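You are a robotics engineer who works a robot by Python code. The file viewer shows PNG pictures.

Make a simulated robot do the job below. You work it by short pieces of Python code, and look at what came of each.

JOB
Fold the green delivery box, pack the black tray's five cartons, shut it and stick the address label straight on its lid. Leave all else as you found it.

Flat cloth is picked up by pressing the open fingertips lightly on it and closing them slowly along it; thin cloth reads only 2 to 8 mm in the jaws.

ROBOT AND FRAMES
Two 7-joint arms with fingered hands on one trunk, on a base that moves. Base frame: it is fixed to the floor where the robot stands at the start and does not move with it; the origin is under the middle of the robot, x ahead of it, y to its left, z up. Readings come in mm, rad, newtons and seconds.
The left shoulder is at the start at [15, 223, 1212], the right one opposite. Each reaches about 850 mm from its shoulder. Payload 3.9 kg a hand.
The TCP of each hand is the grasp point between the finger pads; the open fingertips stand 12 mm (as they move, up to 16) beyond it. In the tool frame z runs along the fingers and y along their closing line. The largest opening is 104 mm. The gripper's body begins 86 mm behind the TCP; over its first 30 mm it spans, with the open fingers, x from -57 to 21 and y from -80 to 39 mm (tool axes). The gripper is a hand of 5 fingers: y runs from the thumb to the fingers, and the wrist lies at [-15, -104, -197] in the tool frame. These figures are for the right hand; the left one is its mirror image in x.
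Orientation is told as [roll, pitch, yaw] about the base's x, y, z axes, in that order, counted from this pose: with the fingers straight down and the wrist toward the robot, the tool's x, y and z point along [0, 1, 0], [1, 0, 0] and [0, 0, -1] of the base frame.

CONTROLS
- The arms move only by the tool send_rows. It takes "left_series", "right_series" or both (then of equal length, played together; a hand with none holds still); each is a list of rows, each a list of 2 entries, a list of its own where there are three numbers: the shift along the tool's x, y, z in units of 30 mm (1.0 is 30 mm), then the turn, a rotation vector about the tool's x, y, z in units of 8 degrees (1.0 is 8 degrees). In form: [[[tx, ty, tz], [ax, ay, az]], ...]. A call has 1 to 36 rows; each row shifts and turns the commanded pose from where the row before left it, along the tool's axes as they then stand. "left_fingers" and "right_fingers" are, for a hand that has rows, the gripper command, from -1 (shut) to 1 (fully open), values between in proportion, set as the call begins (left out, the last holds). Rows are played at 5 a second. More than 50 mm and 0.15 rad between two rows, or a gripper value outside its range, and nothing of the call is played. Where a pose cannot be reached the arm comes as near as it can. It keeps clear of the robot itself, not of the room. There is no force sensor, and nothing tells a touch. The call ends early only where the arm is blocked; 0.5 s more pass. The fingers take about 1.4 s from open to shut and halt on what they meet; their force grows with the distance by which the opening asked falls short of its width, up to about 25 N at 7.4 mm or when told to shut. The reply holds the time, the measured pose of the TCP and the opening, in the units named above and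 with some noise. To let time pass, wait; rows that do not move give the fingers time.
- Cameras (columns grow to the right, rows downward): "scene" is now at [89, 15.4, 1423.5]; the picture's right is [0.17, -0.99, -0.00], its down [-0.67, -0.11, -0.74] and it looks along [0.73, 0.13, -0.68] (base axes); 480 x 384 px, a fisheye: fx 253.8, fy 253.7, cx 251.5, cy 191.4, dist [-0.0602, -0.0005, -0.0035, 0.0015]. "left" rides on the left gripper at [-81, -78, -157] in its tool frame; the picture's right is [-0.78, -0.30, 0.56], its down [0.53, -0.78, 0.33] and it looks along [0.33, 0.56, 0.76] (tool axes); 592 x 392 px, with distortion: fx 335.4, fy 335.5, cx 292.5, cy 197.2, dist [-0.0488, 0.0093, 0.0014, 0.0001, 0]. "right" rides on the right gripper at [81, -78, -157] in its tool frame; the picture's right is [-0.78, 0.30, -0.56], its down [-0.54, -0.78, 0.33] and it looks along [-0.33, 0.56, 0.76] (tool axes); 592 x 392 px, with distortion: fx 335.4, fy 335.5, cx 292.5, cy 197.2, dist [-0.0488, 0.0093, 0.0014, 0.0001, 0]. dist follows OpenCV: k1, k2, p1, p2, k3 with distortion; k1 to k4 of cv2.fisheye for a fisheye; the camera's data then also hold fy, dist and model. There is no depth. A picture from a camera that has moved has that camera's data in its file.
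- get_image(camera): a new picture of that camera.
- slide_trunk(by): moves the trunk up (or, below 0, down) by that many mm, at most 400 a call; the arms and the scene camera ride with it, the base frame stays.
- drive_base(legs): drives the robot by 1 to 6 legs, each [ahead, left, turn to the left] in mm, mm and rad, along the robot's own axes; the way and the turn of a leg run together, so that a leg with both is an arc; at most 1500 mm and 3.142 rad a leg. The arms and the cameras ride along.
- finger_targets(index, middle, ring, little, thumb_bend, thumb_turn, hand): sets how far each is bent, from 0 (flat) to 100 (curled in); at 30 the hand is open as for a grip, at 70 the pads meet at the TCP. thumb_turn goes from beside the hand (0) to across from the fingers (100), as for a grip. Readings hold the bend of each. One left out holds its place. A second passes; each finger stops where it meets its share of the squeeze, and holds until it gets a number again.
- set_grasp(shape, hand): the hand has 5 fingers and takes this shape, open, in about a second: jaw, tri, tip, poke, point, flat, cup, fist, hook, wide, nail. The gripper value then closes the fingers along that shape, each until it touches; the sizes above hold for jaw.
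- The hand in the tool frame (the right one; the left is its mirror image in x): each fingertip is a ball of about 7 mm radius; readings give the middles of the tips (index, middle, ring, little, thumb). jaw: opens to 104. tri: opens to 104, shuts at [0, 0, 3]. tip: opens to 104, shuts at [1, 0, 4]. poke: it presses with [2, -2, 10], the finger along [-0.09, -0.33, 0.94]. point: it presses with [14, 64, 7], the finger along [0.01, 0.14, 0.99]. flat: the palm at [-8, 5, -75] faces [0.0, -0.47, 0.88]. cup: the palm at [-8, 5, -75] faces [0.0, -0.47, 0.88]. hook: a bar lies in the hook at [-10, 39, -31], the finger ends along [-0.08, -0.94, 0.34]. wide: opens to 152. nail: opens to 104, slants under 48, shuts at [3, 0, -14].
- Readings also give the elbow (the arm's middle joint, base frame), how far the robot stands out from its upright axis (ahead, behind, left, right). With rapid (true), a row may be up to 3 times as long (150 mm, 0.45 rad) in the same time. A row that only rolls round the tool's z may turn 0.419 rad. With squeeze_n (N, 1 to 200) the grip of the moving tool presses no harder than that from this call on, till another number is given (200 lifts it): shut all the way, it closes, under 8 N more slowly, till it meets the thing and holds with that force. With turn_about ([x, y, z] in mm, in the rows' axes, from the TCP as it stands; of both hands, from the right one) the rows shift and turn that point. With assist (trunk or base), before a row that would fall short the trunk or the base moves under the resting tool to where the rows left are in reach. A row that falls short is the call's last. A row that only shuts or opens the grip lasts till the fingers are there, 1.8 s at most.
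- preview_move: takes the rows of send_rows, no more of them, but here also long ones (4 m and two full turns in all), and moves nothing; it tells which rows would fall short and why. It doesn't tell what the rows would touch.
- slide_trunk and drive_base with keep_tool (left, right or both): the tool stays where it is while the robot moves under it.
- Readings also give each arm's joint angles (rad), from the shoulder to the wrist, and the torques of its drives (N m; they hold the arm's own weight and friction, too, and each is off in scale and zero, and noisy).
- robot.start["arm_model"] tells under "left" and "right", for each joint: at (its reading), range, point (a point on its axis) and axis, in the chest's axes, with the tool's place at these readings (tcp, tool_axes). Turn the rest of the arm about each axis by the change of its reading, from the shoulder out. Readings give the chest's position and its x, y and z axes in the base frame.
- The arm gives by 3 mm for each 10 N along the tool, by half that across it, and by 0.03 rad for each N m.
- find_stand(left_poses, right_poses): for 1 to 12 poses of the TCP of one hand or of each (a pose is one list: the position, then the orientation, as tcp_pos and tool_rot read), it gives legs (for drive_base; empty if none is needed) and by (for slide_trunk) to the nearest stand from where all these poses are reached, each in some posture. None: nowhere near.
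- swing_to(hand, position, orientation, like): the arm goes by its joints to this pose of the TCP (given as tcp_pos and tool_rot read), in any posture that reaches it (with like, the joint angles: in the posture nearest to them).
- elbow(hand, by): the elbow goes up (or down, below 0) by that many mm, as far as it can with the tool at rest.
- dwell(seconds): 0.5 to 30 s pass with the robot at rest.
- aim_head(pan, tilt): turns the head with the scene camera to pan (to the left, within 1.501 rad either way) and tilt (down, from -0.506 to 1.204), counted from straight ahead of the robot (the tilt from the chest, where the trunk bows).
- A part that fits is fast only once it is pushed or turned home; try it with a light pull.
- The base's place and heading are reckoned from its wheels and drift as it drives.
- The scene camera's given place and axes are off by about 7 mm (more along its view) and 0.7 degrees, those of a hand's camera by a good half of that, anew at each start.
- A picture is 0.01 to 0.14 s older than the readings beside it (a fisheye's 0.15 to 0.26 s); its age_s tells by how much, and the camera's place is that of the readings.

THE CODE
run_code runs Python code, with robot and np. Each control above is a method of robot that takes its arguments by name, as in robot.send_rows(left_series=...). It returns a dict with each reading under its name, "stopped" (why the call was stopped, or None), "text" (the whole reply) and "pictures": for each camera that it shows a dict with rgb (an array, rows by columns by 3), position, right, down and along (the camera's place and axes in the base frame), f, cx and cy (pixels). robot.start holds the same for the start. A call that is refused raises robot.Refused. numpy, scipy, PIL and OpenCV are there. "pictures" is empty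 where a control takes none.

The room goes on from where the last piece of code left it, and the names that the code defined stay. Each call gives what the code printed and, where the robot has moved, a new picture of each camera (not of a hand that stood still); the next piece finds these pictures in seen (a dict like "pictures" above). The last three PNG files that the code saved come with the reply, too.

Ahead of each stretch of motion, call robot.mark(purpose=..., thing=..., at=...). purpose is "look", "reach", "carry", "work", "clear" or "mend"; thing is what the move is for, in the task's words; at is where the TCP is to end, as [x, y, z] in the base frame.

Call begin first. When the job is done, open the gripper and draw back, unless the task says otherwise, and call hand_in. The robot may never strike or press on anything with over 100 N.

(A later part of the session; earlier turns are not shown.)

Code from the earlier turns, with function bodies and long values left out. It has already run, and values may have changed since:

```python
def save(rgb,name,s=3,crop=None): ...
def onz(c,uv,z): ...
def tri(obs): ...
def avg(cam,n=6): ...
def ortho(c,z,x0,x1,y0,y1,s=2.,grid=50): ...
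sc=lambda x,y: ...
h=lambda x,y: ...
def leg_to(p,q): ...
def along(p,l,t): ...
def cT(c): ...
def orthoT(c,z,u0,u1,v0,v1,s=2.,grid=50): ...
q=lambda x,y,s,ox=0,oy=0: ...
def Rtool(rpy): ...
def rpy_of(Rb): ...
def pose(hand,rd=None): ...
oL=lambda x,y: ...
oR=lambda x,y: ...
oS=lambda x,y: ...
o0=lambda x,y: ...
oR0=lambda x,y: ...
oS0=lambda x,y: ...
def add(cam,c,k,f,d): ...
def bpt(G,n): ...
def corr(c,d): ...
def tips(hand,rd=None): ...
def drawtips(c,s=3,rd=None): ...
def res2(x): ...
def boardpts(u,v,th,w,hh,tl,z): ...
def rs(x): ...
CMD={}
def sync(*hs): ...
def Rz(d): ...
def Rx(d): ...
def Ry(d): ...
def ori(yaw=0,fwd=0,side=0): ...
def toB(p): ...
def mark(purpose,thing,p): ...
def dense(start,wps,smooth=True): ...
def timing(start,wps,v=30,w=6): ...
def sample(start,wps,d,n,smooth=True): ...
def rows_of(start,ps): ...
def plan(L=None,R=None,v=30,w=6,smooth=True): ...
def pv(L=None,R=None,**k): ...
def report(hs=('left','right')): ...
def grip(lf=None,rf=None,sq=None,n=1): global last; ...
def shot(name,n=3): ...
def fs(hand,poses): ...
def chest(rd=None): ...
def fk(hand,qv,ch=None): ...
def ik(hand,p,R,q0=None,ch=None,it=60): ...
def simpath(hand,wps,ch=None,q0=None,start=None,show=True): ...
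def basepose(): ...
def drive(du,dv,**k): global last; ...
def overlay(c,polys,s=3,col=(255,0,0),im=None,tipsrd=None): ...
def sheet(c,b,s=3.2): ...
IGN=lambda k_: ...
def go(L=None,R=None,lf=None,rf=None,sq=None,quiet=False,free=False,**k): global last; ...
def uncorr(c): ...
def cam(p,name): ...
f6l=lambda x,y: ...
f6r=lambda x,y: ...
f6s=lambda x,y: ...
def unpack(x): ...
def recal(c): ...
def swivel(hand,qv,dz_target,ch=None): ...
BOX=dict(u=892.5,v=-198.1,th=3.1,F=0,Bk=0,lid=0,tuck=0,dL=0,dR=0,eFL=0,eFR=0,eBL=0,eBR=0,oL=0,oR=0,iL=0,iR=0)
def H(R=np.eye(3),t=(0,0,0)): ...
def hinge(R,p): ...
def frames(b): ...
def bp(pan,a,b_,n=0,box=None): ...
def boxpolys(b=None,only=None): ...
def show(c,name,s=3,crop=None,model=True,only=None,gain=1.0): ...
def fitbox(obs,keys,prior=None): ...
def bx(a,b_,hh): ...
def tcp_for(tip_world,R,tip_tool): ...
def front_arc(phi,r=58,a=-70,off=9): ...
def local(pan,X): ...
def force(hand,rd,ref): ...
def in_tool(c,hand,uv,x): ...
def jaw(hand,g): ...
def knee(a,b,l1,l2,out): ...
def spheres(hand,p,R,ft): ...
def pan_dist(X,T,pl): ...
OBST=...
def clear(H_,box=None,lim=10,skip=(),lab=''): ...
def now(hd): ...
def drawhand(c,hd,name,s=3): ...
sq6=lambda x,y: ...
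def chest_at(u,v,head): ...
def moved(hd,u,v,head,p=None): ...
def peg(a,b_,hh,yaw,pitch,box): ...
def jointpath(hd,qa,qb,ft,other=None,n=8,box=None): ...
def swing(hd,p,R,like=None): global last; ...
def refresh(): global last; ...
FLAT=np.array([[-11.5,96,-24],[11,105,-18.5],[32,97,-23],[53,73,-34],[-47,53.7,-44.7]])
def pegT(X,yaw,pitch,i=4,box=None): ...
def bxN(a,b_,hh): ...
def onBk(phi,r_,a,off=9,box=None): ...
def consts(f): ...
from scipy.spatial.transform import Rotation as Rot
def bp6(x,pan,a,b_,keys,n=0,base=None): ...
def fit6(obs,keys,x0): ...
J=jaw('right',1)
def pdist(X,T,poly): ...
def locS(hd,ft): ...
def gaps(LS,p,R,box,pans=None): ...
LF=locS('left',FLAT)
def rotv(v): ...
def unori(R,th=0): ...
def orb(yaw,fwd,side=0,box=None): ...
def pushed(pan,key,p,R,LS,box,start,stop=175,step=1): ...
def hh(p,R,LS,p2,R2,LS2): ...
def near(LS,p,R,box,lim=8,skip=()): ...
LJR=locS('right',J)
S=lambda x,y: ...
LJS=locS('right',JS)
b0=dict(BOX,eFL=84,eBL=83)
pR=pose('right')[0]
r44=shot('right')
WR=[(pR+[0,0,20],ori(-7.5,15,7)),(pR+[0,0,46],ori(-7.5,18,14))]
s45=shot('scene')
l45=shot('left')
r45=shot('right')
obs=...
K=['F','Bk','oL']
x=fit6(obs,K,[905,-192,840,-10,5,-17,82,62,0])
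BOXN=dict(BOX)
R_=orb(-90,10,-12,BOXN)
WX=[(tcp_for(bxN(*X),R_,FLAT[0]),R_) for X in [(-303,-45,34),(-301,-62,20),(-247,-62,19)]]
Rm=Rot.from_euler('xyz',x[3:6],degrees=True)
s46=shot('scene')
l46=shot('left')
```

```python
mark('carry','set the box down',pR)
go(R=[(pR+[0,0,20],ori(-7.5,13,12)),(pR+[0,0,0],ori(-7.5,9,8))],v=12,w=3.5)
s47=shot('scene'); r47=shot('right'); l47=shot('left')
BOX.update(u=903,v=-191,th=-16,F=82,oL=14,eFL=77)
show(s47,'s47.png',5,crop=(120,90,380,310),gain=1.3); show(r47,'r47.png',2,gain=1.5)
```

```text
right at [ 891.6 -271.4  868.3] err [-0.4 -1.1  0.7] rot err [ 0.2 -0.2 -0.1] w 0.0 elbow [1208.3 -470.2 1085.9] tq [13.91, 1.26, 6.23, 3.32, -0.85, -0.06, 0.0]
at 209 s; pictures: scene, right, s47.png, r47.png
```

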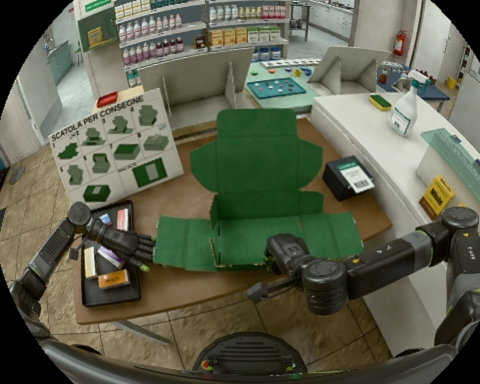

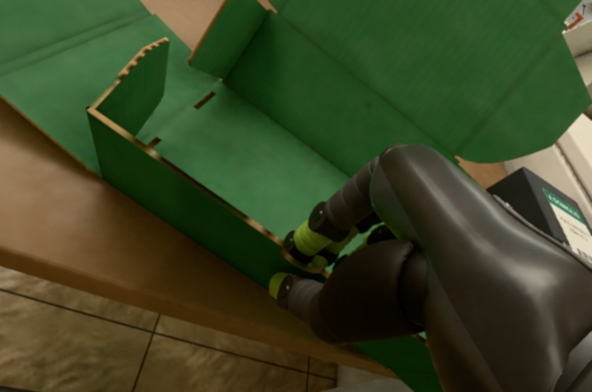

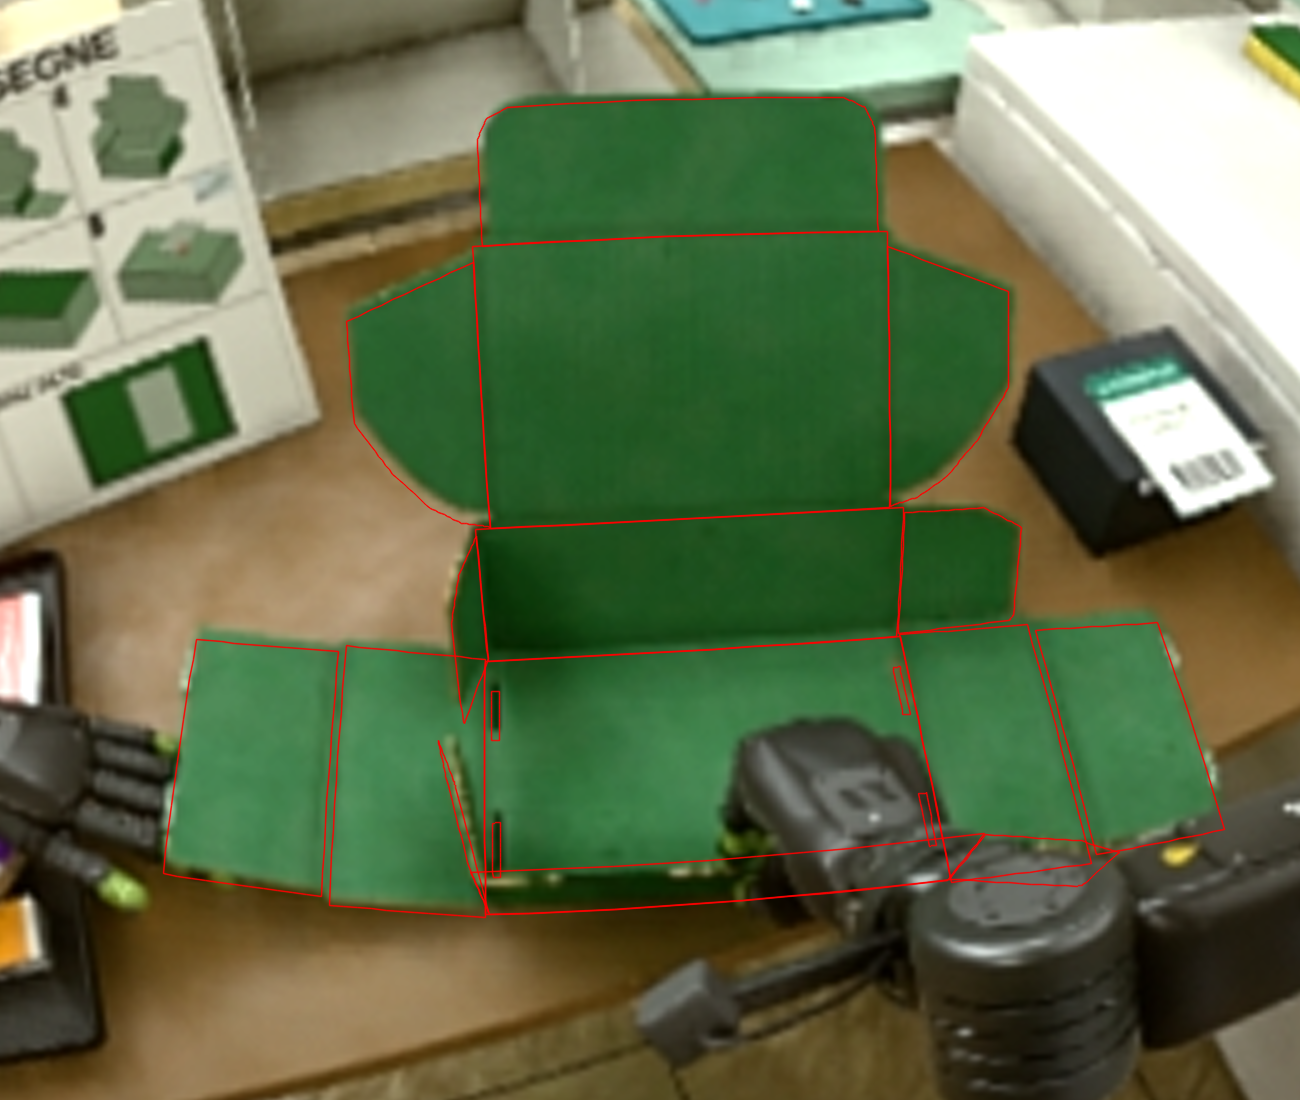

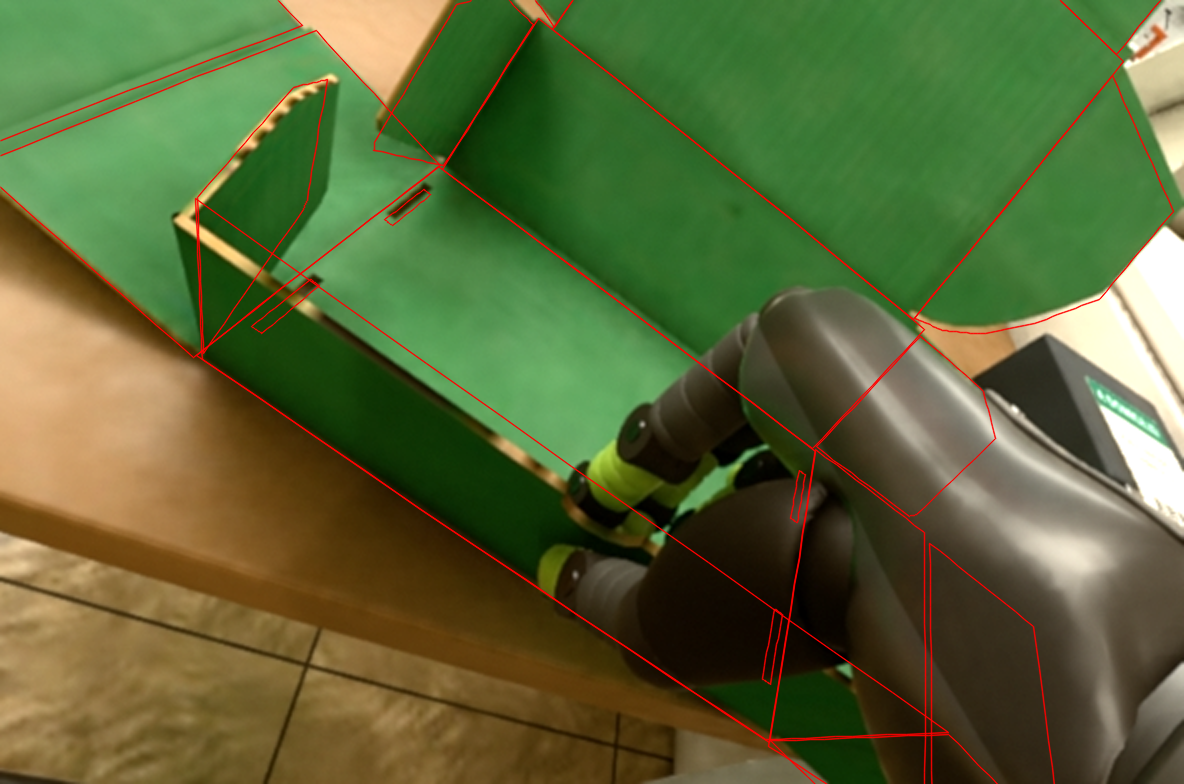

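```python
BOX.update(u=904,v=-189.5,th=-16,F=76)
Rp=orb(10,-2,0); Pp=tcp_for(bx(15,-28,8),Rp,J[1]); print(Pp,near(LJR,Pp,Rp,BOX))
mark('work','hold the box floor down',Pp)
p0=CMD['right'][0]
go(R=[(p0+[0,0,1],ori(-7.5,9,7),0.3),(p0+[0,-2,-4],ori(-7,4,2),2),(Pp+[0,0,6],Rp,8),(Pp+[0,0,-9],Rp,5)],rf=1,w=3)
print(now('right')[2])
s48=shot('scene'); r48=shot('right'); l48=shot('left')
show(s48,'s48.png',5,crop=(120,90,380,310),gain=1.3); show(r48,'r48.png',2,gain=1.5); show(l48,'l48.png',2,gain=1.3)
```

```text
[ 893.6 -277.9  836.1] {'base': (0.2, 'Mtip'), 'table': (3, 'Mtip')}
right at [ 891.  -275.1  834.7] err [-2.6  2.8  7.6] rot err [ 1.7 -0.4 -0.2] w 93.3 elbow [1188.8 -438.8 1085.7] tq [9.4, 0.89, 1.3, 0.85, 1.24, 0.06, 0.01]
[[5.6, 57.7, 2.2], [-11.9, 58.3, 3.0], [-27.9, 59.9, -0.5], [-43.0, 57.5, -18.5], [0.2, -58.2, 1.2]]
at 213 s; pictures: scene, right, s48.png, r48.png, l48.png
```

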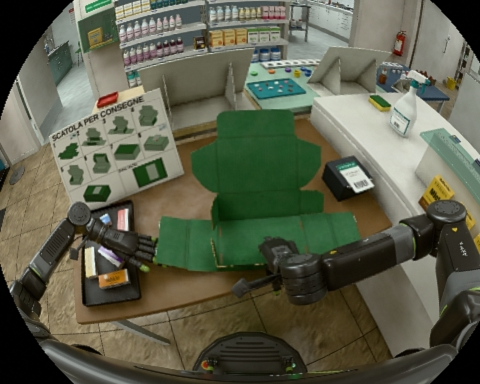

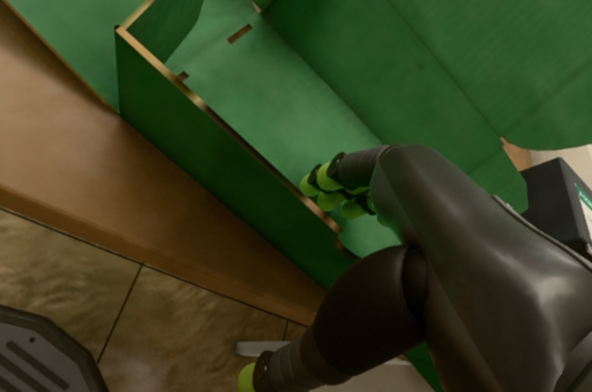

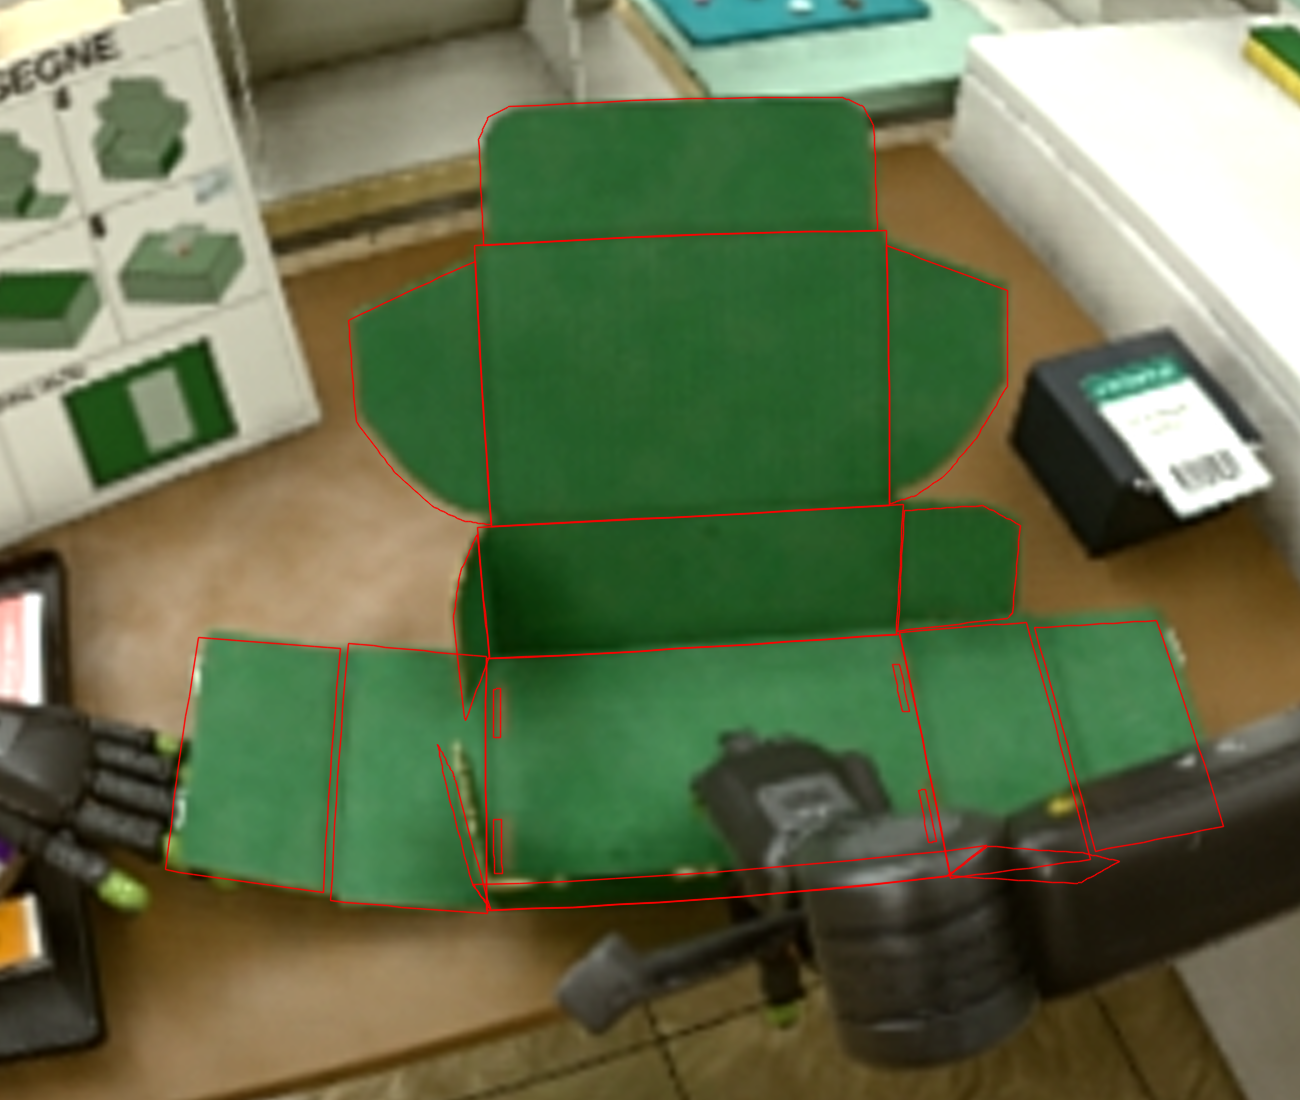

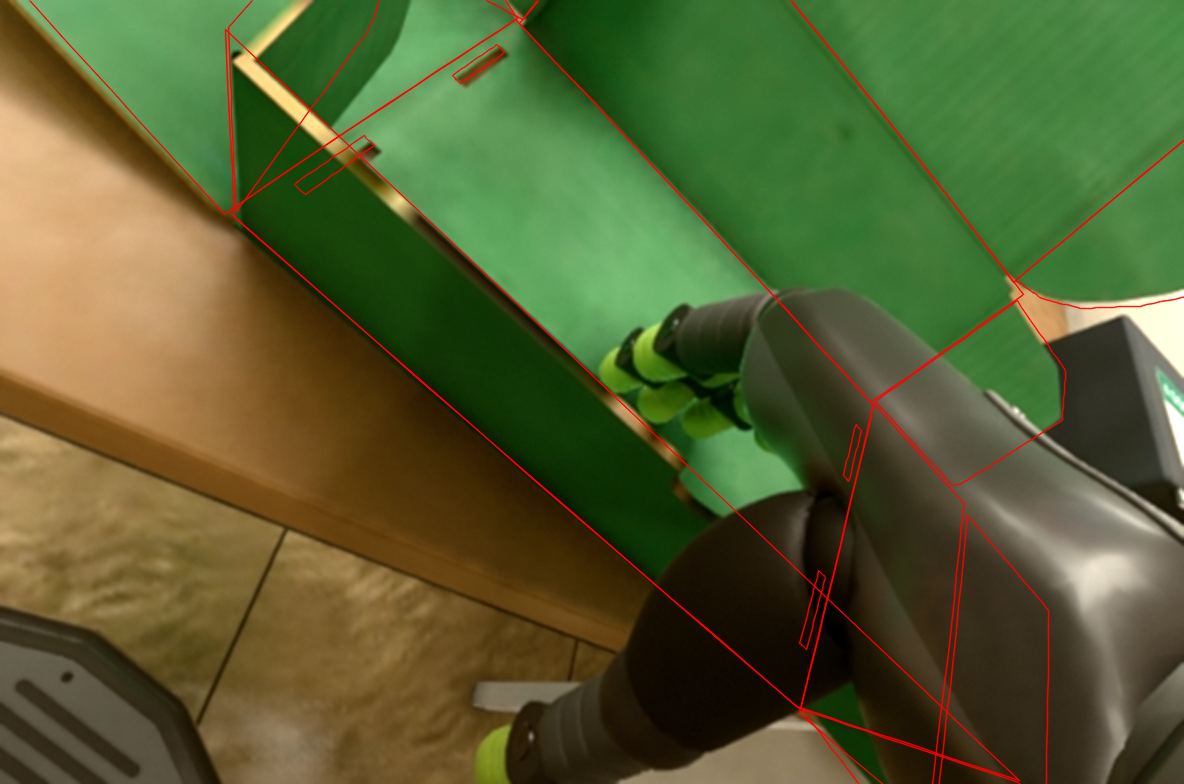

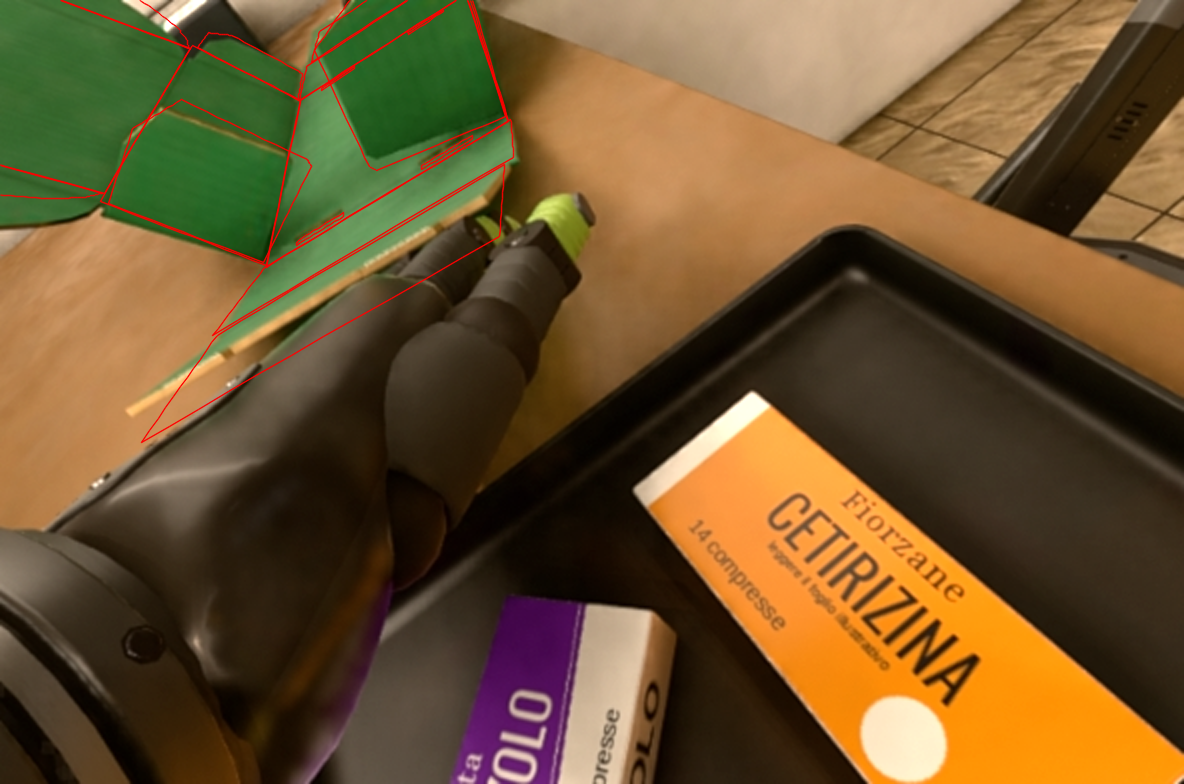

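```python
BOX.update(u=905,v=-189,th=-16.2,F=74,Bk=61,eFL=81,eBL=79,oL=15,iL=4)
FLATR=FLAT*[-1,1,1]; LFR=locS('right',FLATR)
def jw(hd,g): return jaw(hd,g)
def testR(box,ch=None,verbose=True):
    B=lambda *X: bp('base',*X,box)
    b=dict(box,F=90,Bk=90,lid=-8)
    L=[('FRear0',(168,-168,52),80,18,-5),('FRear1',(148,-66,54),95,18,-25),('FRear2',(70,-40,54),112,18,-33),('BRear0',(168,92,50),70,12,0),('BRear1',(152,42,46),75,15,0),('BRear2',(64,8,46),80,18,0),('entry',(250,-60,-12),70,15,0),('raise',(170,-20,55),85,20,0)]
    W=[]
    for n,X,y,f,s_ in L:
        R_=orb(y,f,s_,box); p=tcp_for(B(*X),R_,FLATR[0]); W.append((p,R_))
        print(n,{k:v for k,v in near(LFR,p,R_,b,lim=25).items() if k in OBST})
    Jh=jaw('right',0.1); LJ=locS('right',Jh)
    for f in (55,25):
        R_=orb(90,f,0,box); p=tcp_for(B(125,0,60),R_,Jh[4]); W.append((p,R_)); print('jaw',f,{k:v for k,v in near(LJ,p,R_,b,lim=25).items() if k in OBST})
    simpath('right',W,ch=ch)
testR(BOX); testR(dict(BOX,u=825,v=-190,th=-25))
```

```text
FRear0 {'counter': (13, 'wrist'), 'shelf': (21, 'wrist')}
FRear1 {'counter': (0, 'wrist'), 'shelf': (8, 'wrist')}
FRear2 {}
BRear0 {'dispenser': (-10, 'palm'), 'label': (-15, 'palm'), 'counter': (5, 'wrist'), 'shelf': (-30, 'wrist')}
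BRear1 {'dispenser': (21, 'Lp'), 'label': (-5, 'palm'), 'counter': (-7, 'wrist'), 'shelf': (-15, 'wrist')}
BRear2 {}
entry {'counter': (-55, 'wrist'), 'shelf': (-55, 'wrist'), 'table': (-8, 'Rd')}
raise {'counter': (-24, 'wrist'), 'shelf': (-38, 'wrist')}
jaw 55 {'label': (23, 'wrist'), 'counter': (22, 'wrist')}
jaw 25 {}
right [1101.  -422.2  822.5] err 0/0 worst 0 elbow [1266. -704. 1197.] wrist [1244. -495.  978.] q [1.64, 1.49, -2.47, 1.9, -0.36, 0.65, 0.94]
right [1117.1 -290.2  830.3] err 0/0 worst 0 elbow [1273. -606. 1185.] wrist [1257. -389.  974.] q [1.49, 1.19, -2.25, 1.65, -0.04, 0.68, 0.5]
right [1045.3 -215.5  833.1] err 0/0 worst 0 elbow [1252. -519. 1165.] wrist [1207. -295.  966.] q [1.42, 0.91, -2.15, 1.5, -0.02, 0.76, 0.39]
right [1170.5 -190.8  828.6] err 0/0 worst 0 elbow [1241. -484. 1200.] wrist [1295. -263. 1000.] q [1.61, 0.8, -2.43, 1.17, 0.08, 0.8, 1.14]
right [1142.6 -226.1  820. ] err 0/0 worst 0 elbow [1250. -506. 1196.] wrist [1280. -292.  983.] q [1.59, 0.88, -2.41, 1.3, 0.06, 0.79, 1.04]
right [1049.  -225.9  815.5] err 0/0 worst 0 elbow [1243. -489. 1189.] wrist [1199. -283.  971.] q [1.56, 0.82, -2.36, 1.49, 0.08, 0.64, 1.0]
right [1204.9 -358.2  762. ] err 0/0 worst 0 elbow [1271. -599. 1172.] wrist [1336. -436.  925.] q [1.42, 1.16, -2.41, 1.33, 0.08, 0.84, 0.79]
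right [1143.3 -274.6  821.6] err 0/0 worst 0 elbow [1258. -528. 1187.] wrist [1303. -321.  971.] q [1.55, 0.95, -2.39, 1.29, 0.01, 1.0, 0.91]
right [1006.8 -218.6  913.4] err 0/0 worst 0 elbow [1237. -492. 1142.] wrist [1224. -266.  941.] q [1.34, 0.81, -2.11, 1.28, 0.36, 1.28, 0.78]
right [ 994.2 -214.9  899.7] err 0/0 worst 0 elbow [1236. -476. 1225.] wrist [1169. -250. 1034.] q [1.71, 0.78, -2.35, 1.57, 0.08, 0.77, 1.06]
FRear0 {}
FRear1 {}
FRear2 {}
BRear0 {}
BRear1 {}
BRear2 {}
entry {'table': (20, 'Rtip')}
raise {}
jaw 55 {}
jaw 25 {}
right [ 983.  -450.5  822.5] err 0/0 worst 0 elbow [1260. -720. 1177.] wrist [1113. -544.  979.] q [0.64, 1.51, -1.67, 2.29, -0.41, 0.11, 0.93]
right [1019.2 -322.5  830.3] err 0/0 worst 0 elbow [1265. -664. 1139.] wrist [1142. -442.  974.] q [0.84, 1.31, -1.6, 2.06, -0.59, 0.22, 0.96]
right [ 959.6 -237.7  833.1] err 0/0 worst 0 elbow [1250. -571. 1100.] wrist [1107. -340.  966.] q [0.98, 1.0, -1.62, 1.85, -0.7, 0.35, 0.98]
right [1087.1 -232.4  828.6] err 0/0 worst 0 elbow [1266. -563. 1172.] wrist [1199. -323. 1000.] q [1.42, 1.06, -2.03, 1.69, -0.65, 0.36, 1.77]
right [1054.2 -263.   820. ] err 0/0 worst 0 elbow [1267. -582. 1157.] wrist [1180. -349.  983.] q [1.3, 1.11, -1.96, 1.78, -0.62, 0.36, 1.63]
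right [ 961.7 -248.5  815.5] err 0/0 worst 0 elbow [1251. -529. 1141.] wrist [1102. -328.  971.] q [1.29, 0.93, -2.0, 1.84, -0.65, 0.21, 1.68]
right [1095.5 -403.1  762. ] err 0/0 worst 0 elbow [1262. -697. 1151.] wrist [1213. -500.  925.] q [0.66, 1.4, -1.58, 1.85, -0.29, 0.37, 1.02]
right [1047.4 -311.   821.6] err 0/0 worst 0 elbow [1266. -627. 1135.] wrist [1198. -381.  971.] q [1.0, 1.21, -1.65, 1.79, -0.61, 0.59, 1.42]
right [ 921.1 -234.8  913.4] err 0/0 worst 0 elbow [1232. -575. 1056.] wrist [1128. -315.  941.] q [0.76, 0.92, -1.32, 1.68, -0.1, 0.79, 1.01]
right [ 909.2 -229.2  899.7] err 0/0 worst 0 elbow [1247. -508. 1160.] wrist [1077. -291. 1034.] q [1.39, 0.88, -1.9, 1.89, -0.59, 0.37, 1.7]
at 213 s; pictures: none, as the robot has not moved
```

```python
bp0,th0=basepose()
leg=leg_to((bp0[0],bp0[1],th0),(586.6,-532.8,th0-np.radians(9.8))); print(leg)
T0=frames(BOX)['base']
pL,RL=CMD['left']
wl=(pL+T0[:3,:3]@np.array([14,14,26]),orb(-90,12,-6))
print(near(LF,wl[0]+[-95,10,0],wl[1],BOX,lim=15))
mark('carry','green delivery box',wl[0])
go(L=[wl],R=[(CMD['right'][0]+[0,0,4],CMD['right'][1],2)],v=10)
```

```text
[-32.910649741687116, 146.3699043676342, -0.1710422666954443]
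{'tray': (14, 'Rtip')}
left at [ 581.4 -144.8  826.1] err [ 0.7 -0.3  1.2] rot err [-0.6  0.3 -0.2] w 0.1 elbow [ 296.1 -321.3 1040.1] tq [9.54, 10.55, 5.88, 2.65, 1.21, 0.19, 0.04]
right at [ 893.2 -275.   834.3] err [-0.4  2.9  3.2] rot err [ 1.3 -0.4  0. ] w 94.6 elbow [1188.8 -438.8 1085.7] tq [11.76, 2.27, 3.06, 2.85, 0.97, -0.18, -0.12]
at 215 s; pictures: scene, left
```

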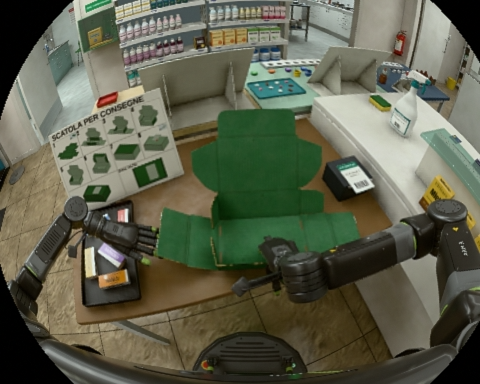

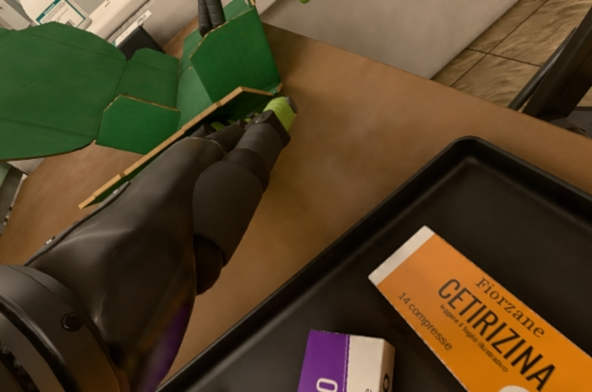

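```python
mark('carry','green delivery box',[794,-275,834])
last=robot.drive_base(legs=[leg])
print(last['stopped'],basepose()); print(last['text'][:300]); sync(); report()
s49=shot('scene'); r49=shot('right'); l49=shot('left')
BOX.update(u=820,v=-192,th=-26,oL=22,iL=10)
show(s49,'s49.png',2.5,gain=1.1); show(r49,'r49.png',2,gain=1.5); show(l49,'l49.png',2,gain=1.3)
```

```text
None (array([ 589.7, -531.9,    0. ]), np.float64(1.0570206734209355))
time: 217.5
left_tcp_pos: [515.5, 55.0, 827.8]
left_tool_rot: [-0.105, -0.21, -0.157]
left_width: 0.1
left_shape: flat
left_bend: [1.0, 2.0, 0.0, 0.0, 32.0, 0.0]
left_fingertips: [[-11.2, 94.2, -21.5], [11.0, 101.5, -12.9], [33.3, 96.6, -24.4], [54.4, 76.5, -35.9], [-40.0, 56.8, -47.2]]
left_joint a
left at [509.9 -93.7 827.8] err [0. 0. 0.] rot err [0. 0. 0.] w 0.1 elbow [ 193.  -220.  1041.8] tq [8.93, 11.91, 5.54, 2.65, 0.89, 0.04, 0.07]
right at [ 795.5 -274.1  835.2] err [0. 0. 0.] rot err [0. 0. 0.] w 93.3 elbow [1058.3 -485.4 1084.5] tq [11.56, 0.3, 3.87, 1.63, 0.42, 0.2, -0.06]
at 219 s; pictures: scene, right, left, s49.png, r49.png, l49.png
```

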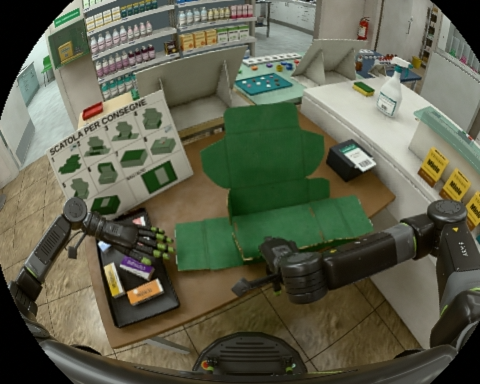

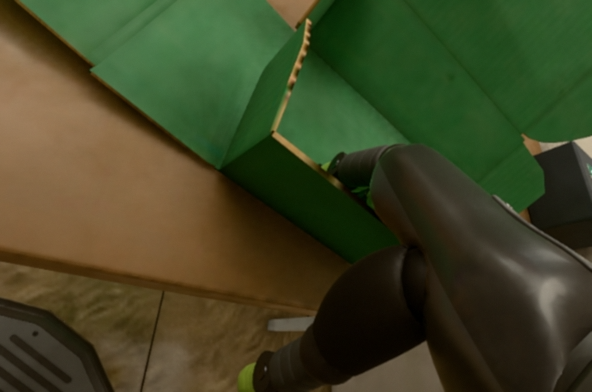

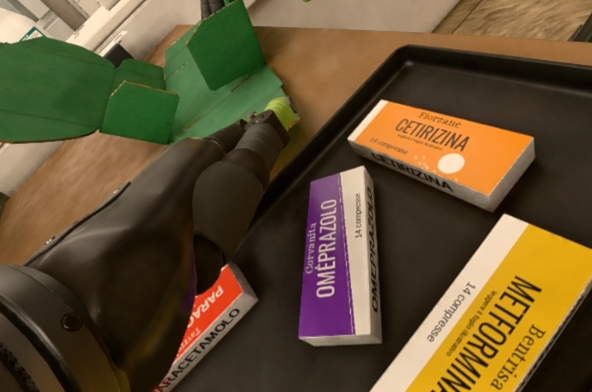

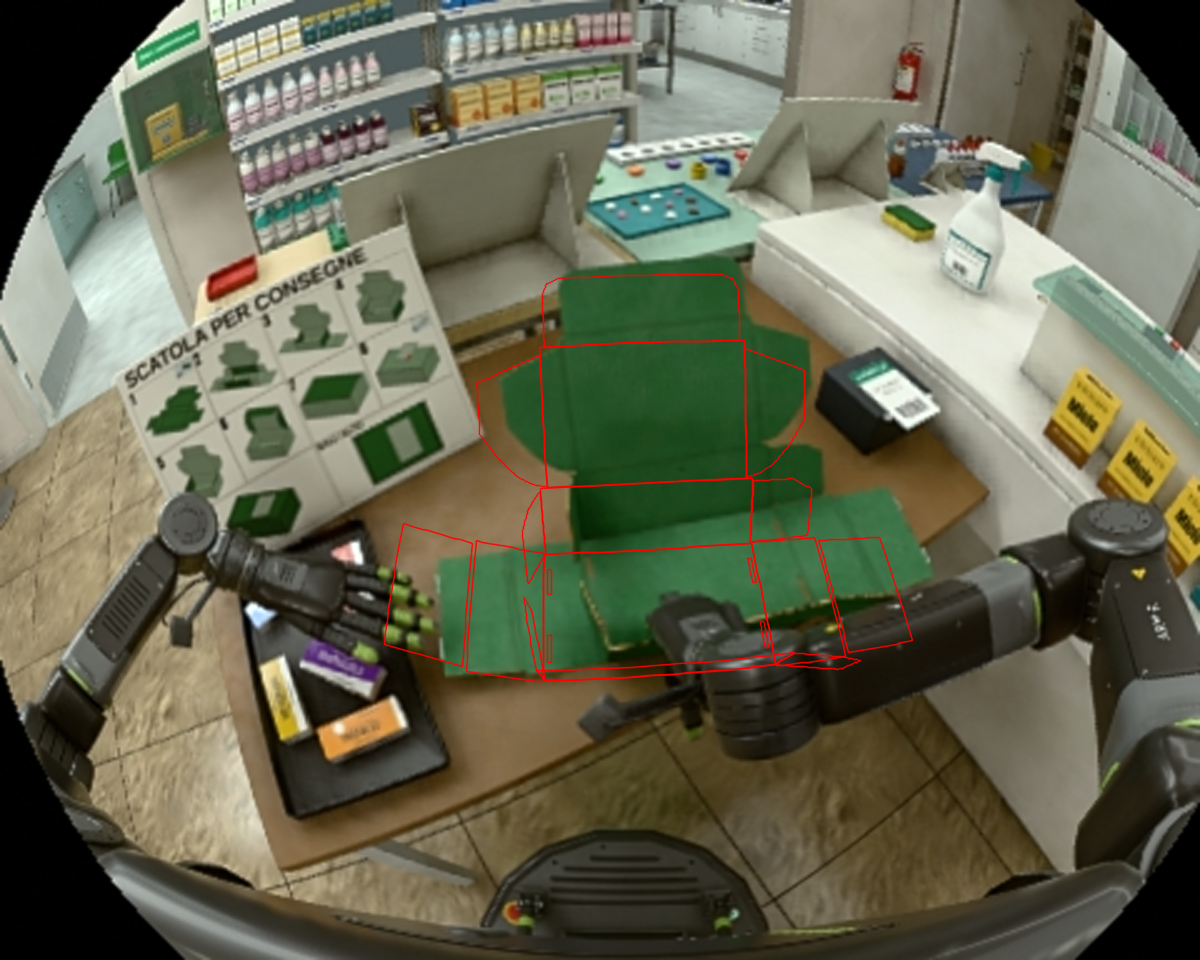

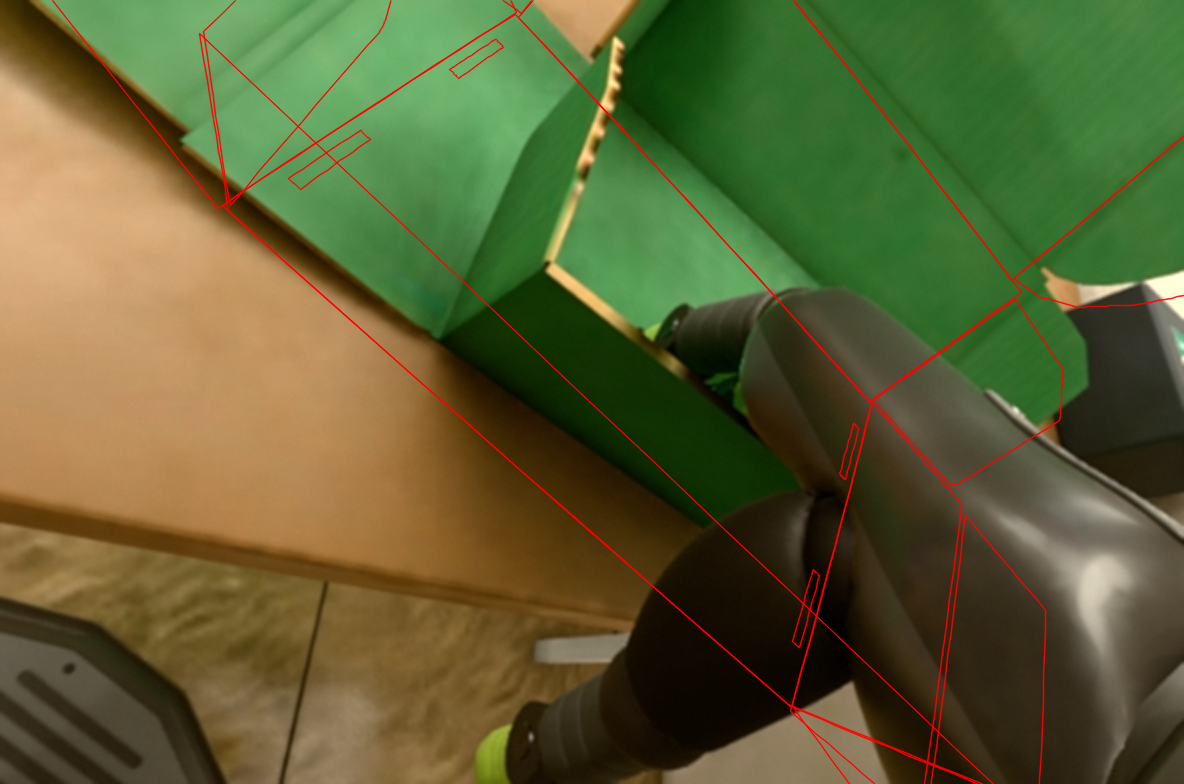

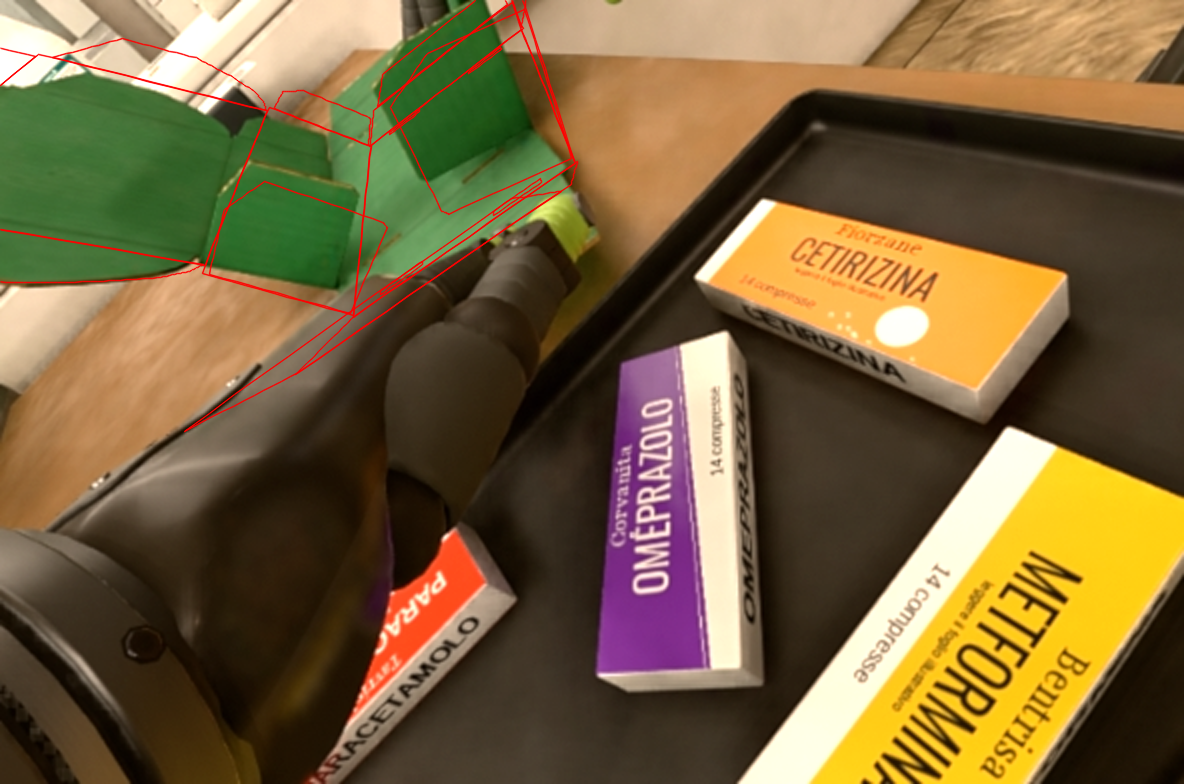

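```python
obs=[(r49,'F',-114.5,-152,q(547,266,2)),(r49,'F',-114.5,-76,q(441,339,2)),(r49,'oL',-194,-77.4,q(183,142,2)),(r49,'lid',106.8,155,q(1043,268,2)),(r49,'eFL',-186.5,-136.5,q(617,40,2)),
(s49,'iL',-278,-70.5,h(444,676)),(s49,'iL',-278,70.5,h(439,560)),(s49,'iR',278,70.5,h(890,489)),(s49,'iR',278,-70.5,h(932,576)),(s49,'lid',-106.8,155,h(576,472)),(s49,'lid',106.8,299,h(748,325)),(s49,'F',-114.5,-152,h(611,648)),
(l49,'base',-115,77,q(337,290,2)),(l49,'lid',-106.8,155,q(204,262,2)),(l49,'F',-114.5,-76,q(531,128,2)),(l49,'eBL',-186.5,81,q(358,192,2)),(l49,'eFL',-186.5,-81,q(428,180,2))]
fitbox(obs,['u','v','th','F','Bk','oL','iL','eFL','eBL'])
print([np.round(local('base',t)) for t in tips('right')])
for n,s_,pts in [('before',s45,[(978,565),(193,806),(352,745),(850,502)]),('now',s49,[(989,492),(283,868),(447,766),(866,452)])]:
    print(n,[np.round(onz(s_,h(*p),820.5)[:2]) for p in pts])
show(s49,'s49.png',5,crop=(140,90,400,310),gain=1.3); show(l49,'l49.png',2,gain=1.3)
```

```text
{'u': 878.0, 'v': -186.5, 'th': -17.3, 'F': 75.8, 'Bk': 55.1, 'oL': 7.1, 'iL': 0.7, 'eFL': 80.3, 'eBL': 74.2} res [ 0.  -0.7 -1.1  1.1  1.5  0.7 -1.8 -0.   1.  -1.7 -0.3  0.4 -1.4 -0.  -0.9  0.1  1.6  1.3  0.6  1.  -1.4 -1.6 -0.5  1.1  2.  -0.9 -1.7 -2.5  2.2  0.  -0.5
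 -0.  -1.8  0.2]
[array([-60., -51.,  10.]), array([-44., -51.,   8.]), array([-26., -48.,  13.]), array([-11., -49.,  31.]), array([ -51., -166.,   13.])]
before [array([[1298., -290.,  820.]]), array([[ 339., -289.,  820.]]), array([[ 560., -247.,  820.]]), array([[1185., -141.,  820.]])]
now [array([[1304., -287.,  820.]]), array([[ 342., -292.,  820.]]), array([[ 557., -250.,  820.]]), array([[1186., -138.,  820.]])]
at 219 s; pictures: s49.png, l49.png
```

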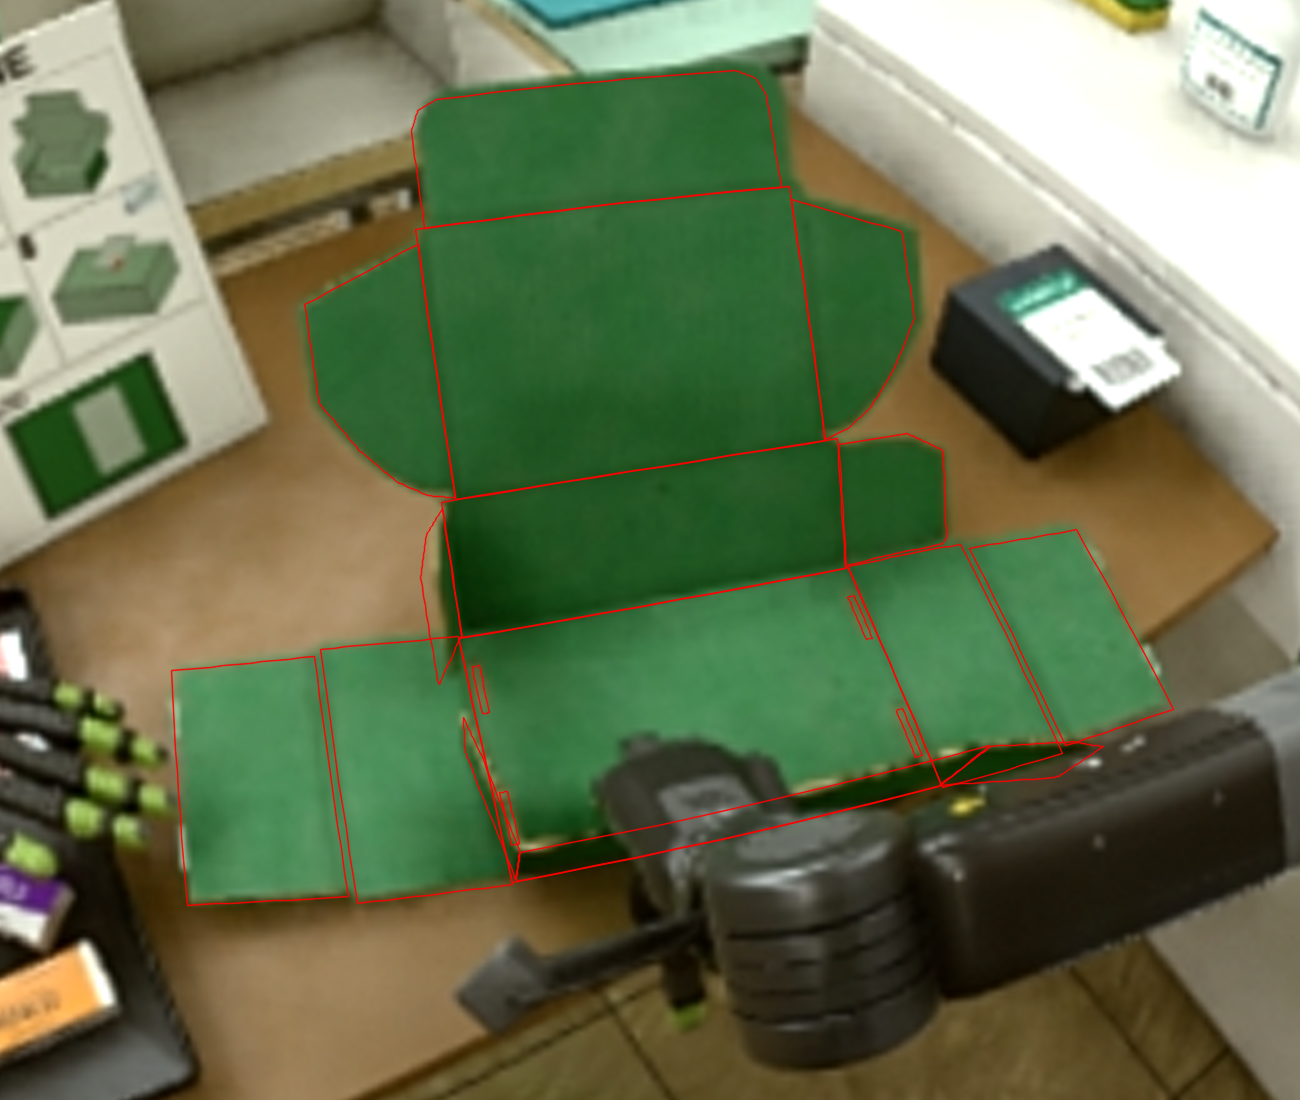

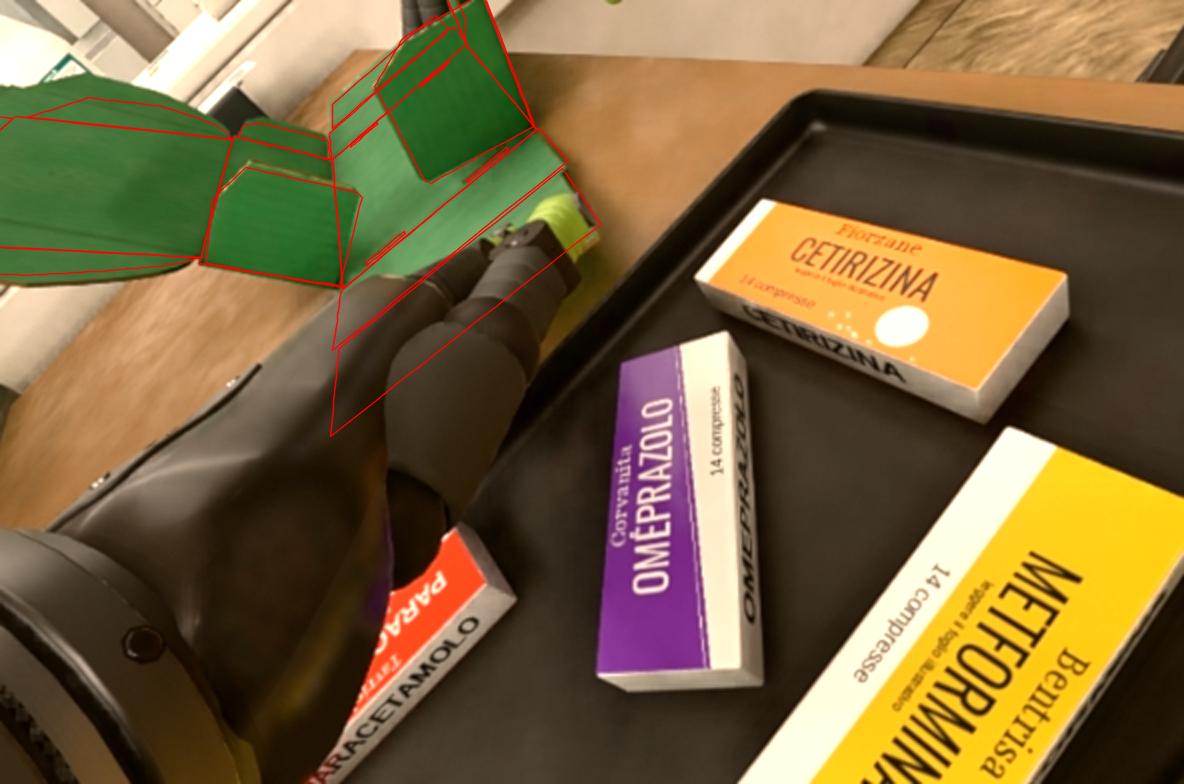

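```python
BOX.update(Bk=57,eBL=77)
BOXN=dict(BOX,u=843,v=-182,th=-30)
Rg=orb(6,8,0); Pg=bx(-38,-82,36)
print(near(LJS,Pg,Rg,BOX,lim=5))
R_=orb(-90,30,-8,BOXN); wl=(tcp_for(bxN(-215,40,115),R_,FLAT[0]),R_)
print(near(LF,*wl,BOX,lim=25),near(LF,*wl,BOXN,lim=25)); simpath('left',[wl])
mark('reach','front wall of the box',Pg)
go(R=[(CMD['right'][0]+[1,3,9],CMD['right'][1],6),(Pg,Rg,8)],L=[(CMD['left'][0]+[-5,5,35],CMD['left'][1]),wl],rf=-1,sq=25,v=22,w=4)
last=robot.dwell(seconds=1.0); report(('right',)); print(now('right')[2])
r50=shot('right'); show(r50,'r50.png',2,gain=1.5)
```

```text
{'F': (-3.1, 'Ttip')}
{} {}
left [619.8   2.3 867. ] err 0/0 worst 0 elbow [ 356. -141. 1026.] wrist [479. 132. 982.] q [0.81, 0.59, -0.56, 0.83, 1.95, -1.69, -1.6]
left at [615.6   6.4 863. ] err [-4.2  4.1 -4. ] rot err [-0.3  0.1  0.1] w 0.1 elbow [ 357.3 -141.3 1025.1] tq [16.22, 6.63, 3.45, 3.26, 0.99, -0.32, -0.02]
right at [ 816.2 -254.   858.3] err [-1.1 -0.5  0.3] rot err [-0.1  0.1  0.1] w 4.4 elbow [1074.7 -509.9 1098.9] tq [16.06, 0.44, 6.88, 2.76, -0.81, 0.03, -0.08]
right at [ 816.  -254.   858.1] err [-1.3 -0.6  0.1] rot err [-0.1  0.2  0.1] w 0.0 elbow [1074.7 -509.9 1098.9] tq [15.38, 1.84, 6.9, 3.76, -0.85, -0.12, -0.09]
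[[6.8, 2.6, 3.6], [-10.6, 1.5, 2.1], [-27.5, 0.0, 0.0], [-43.0, 1.9, -12.2], [1.5, -10.0, 2.6]]
at 223 s; pictures: scene, right, left, r50.png
```

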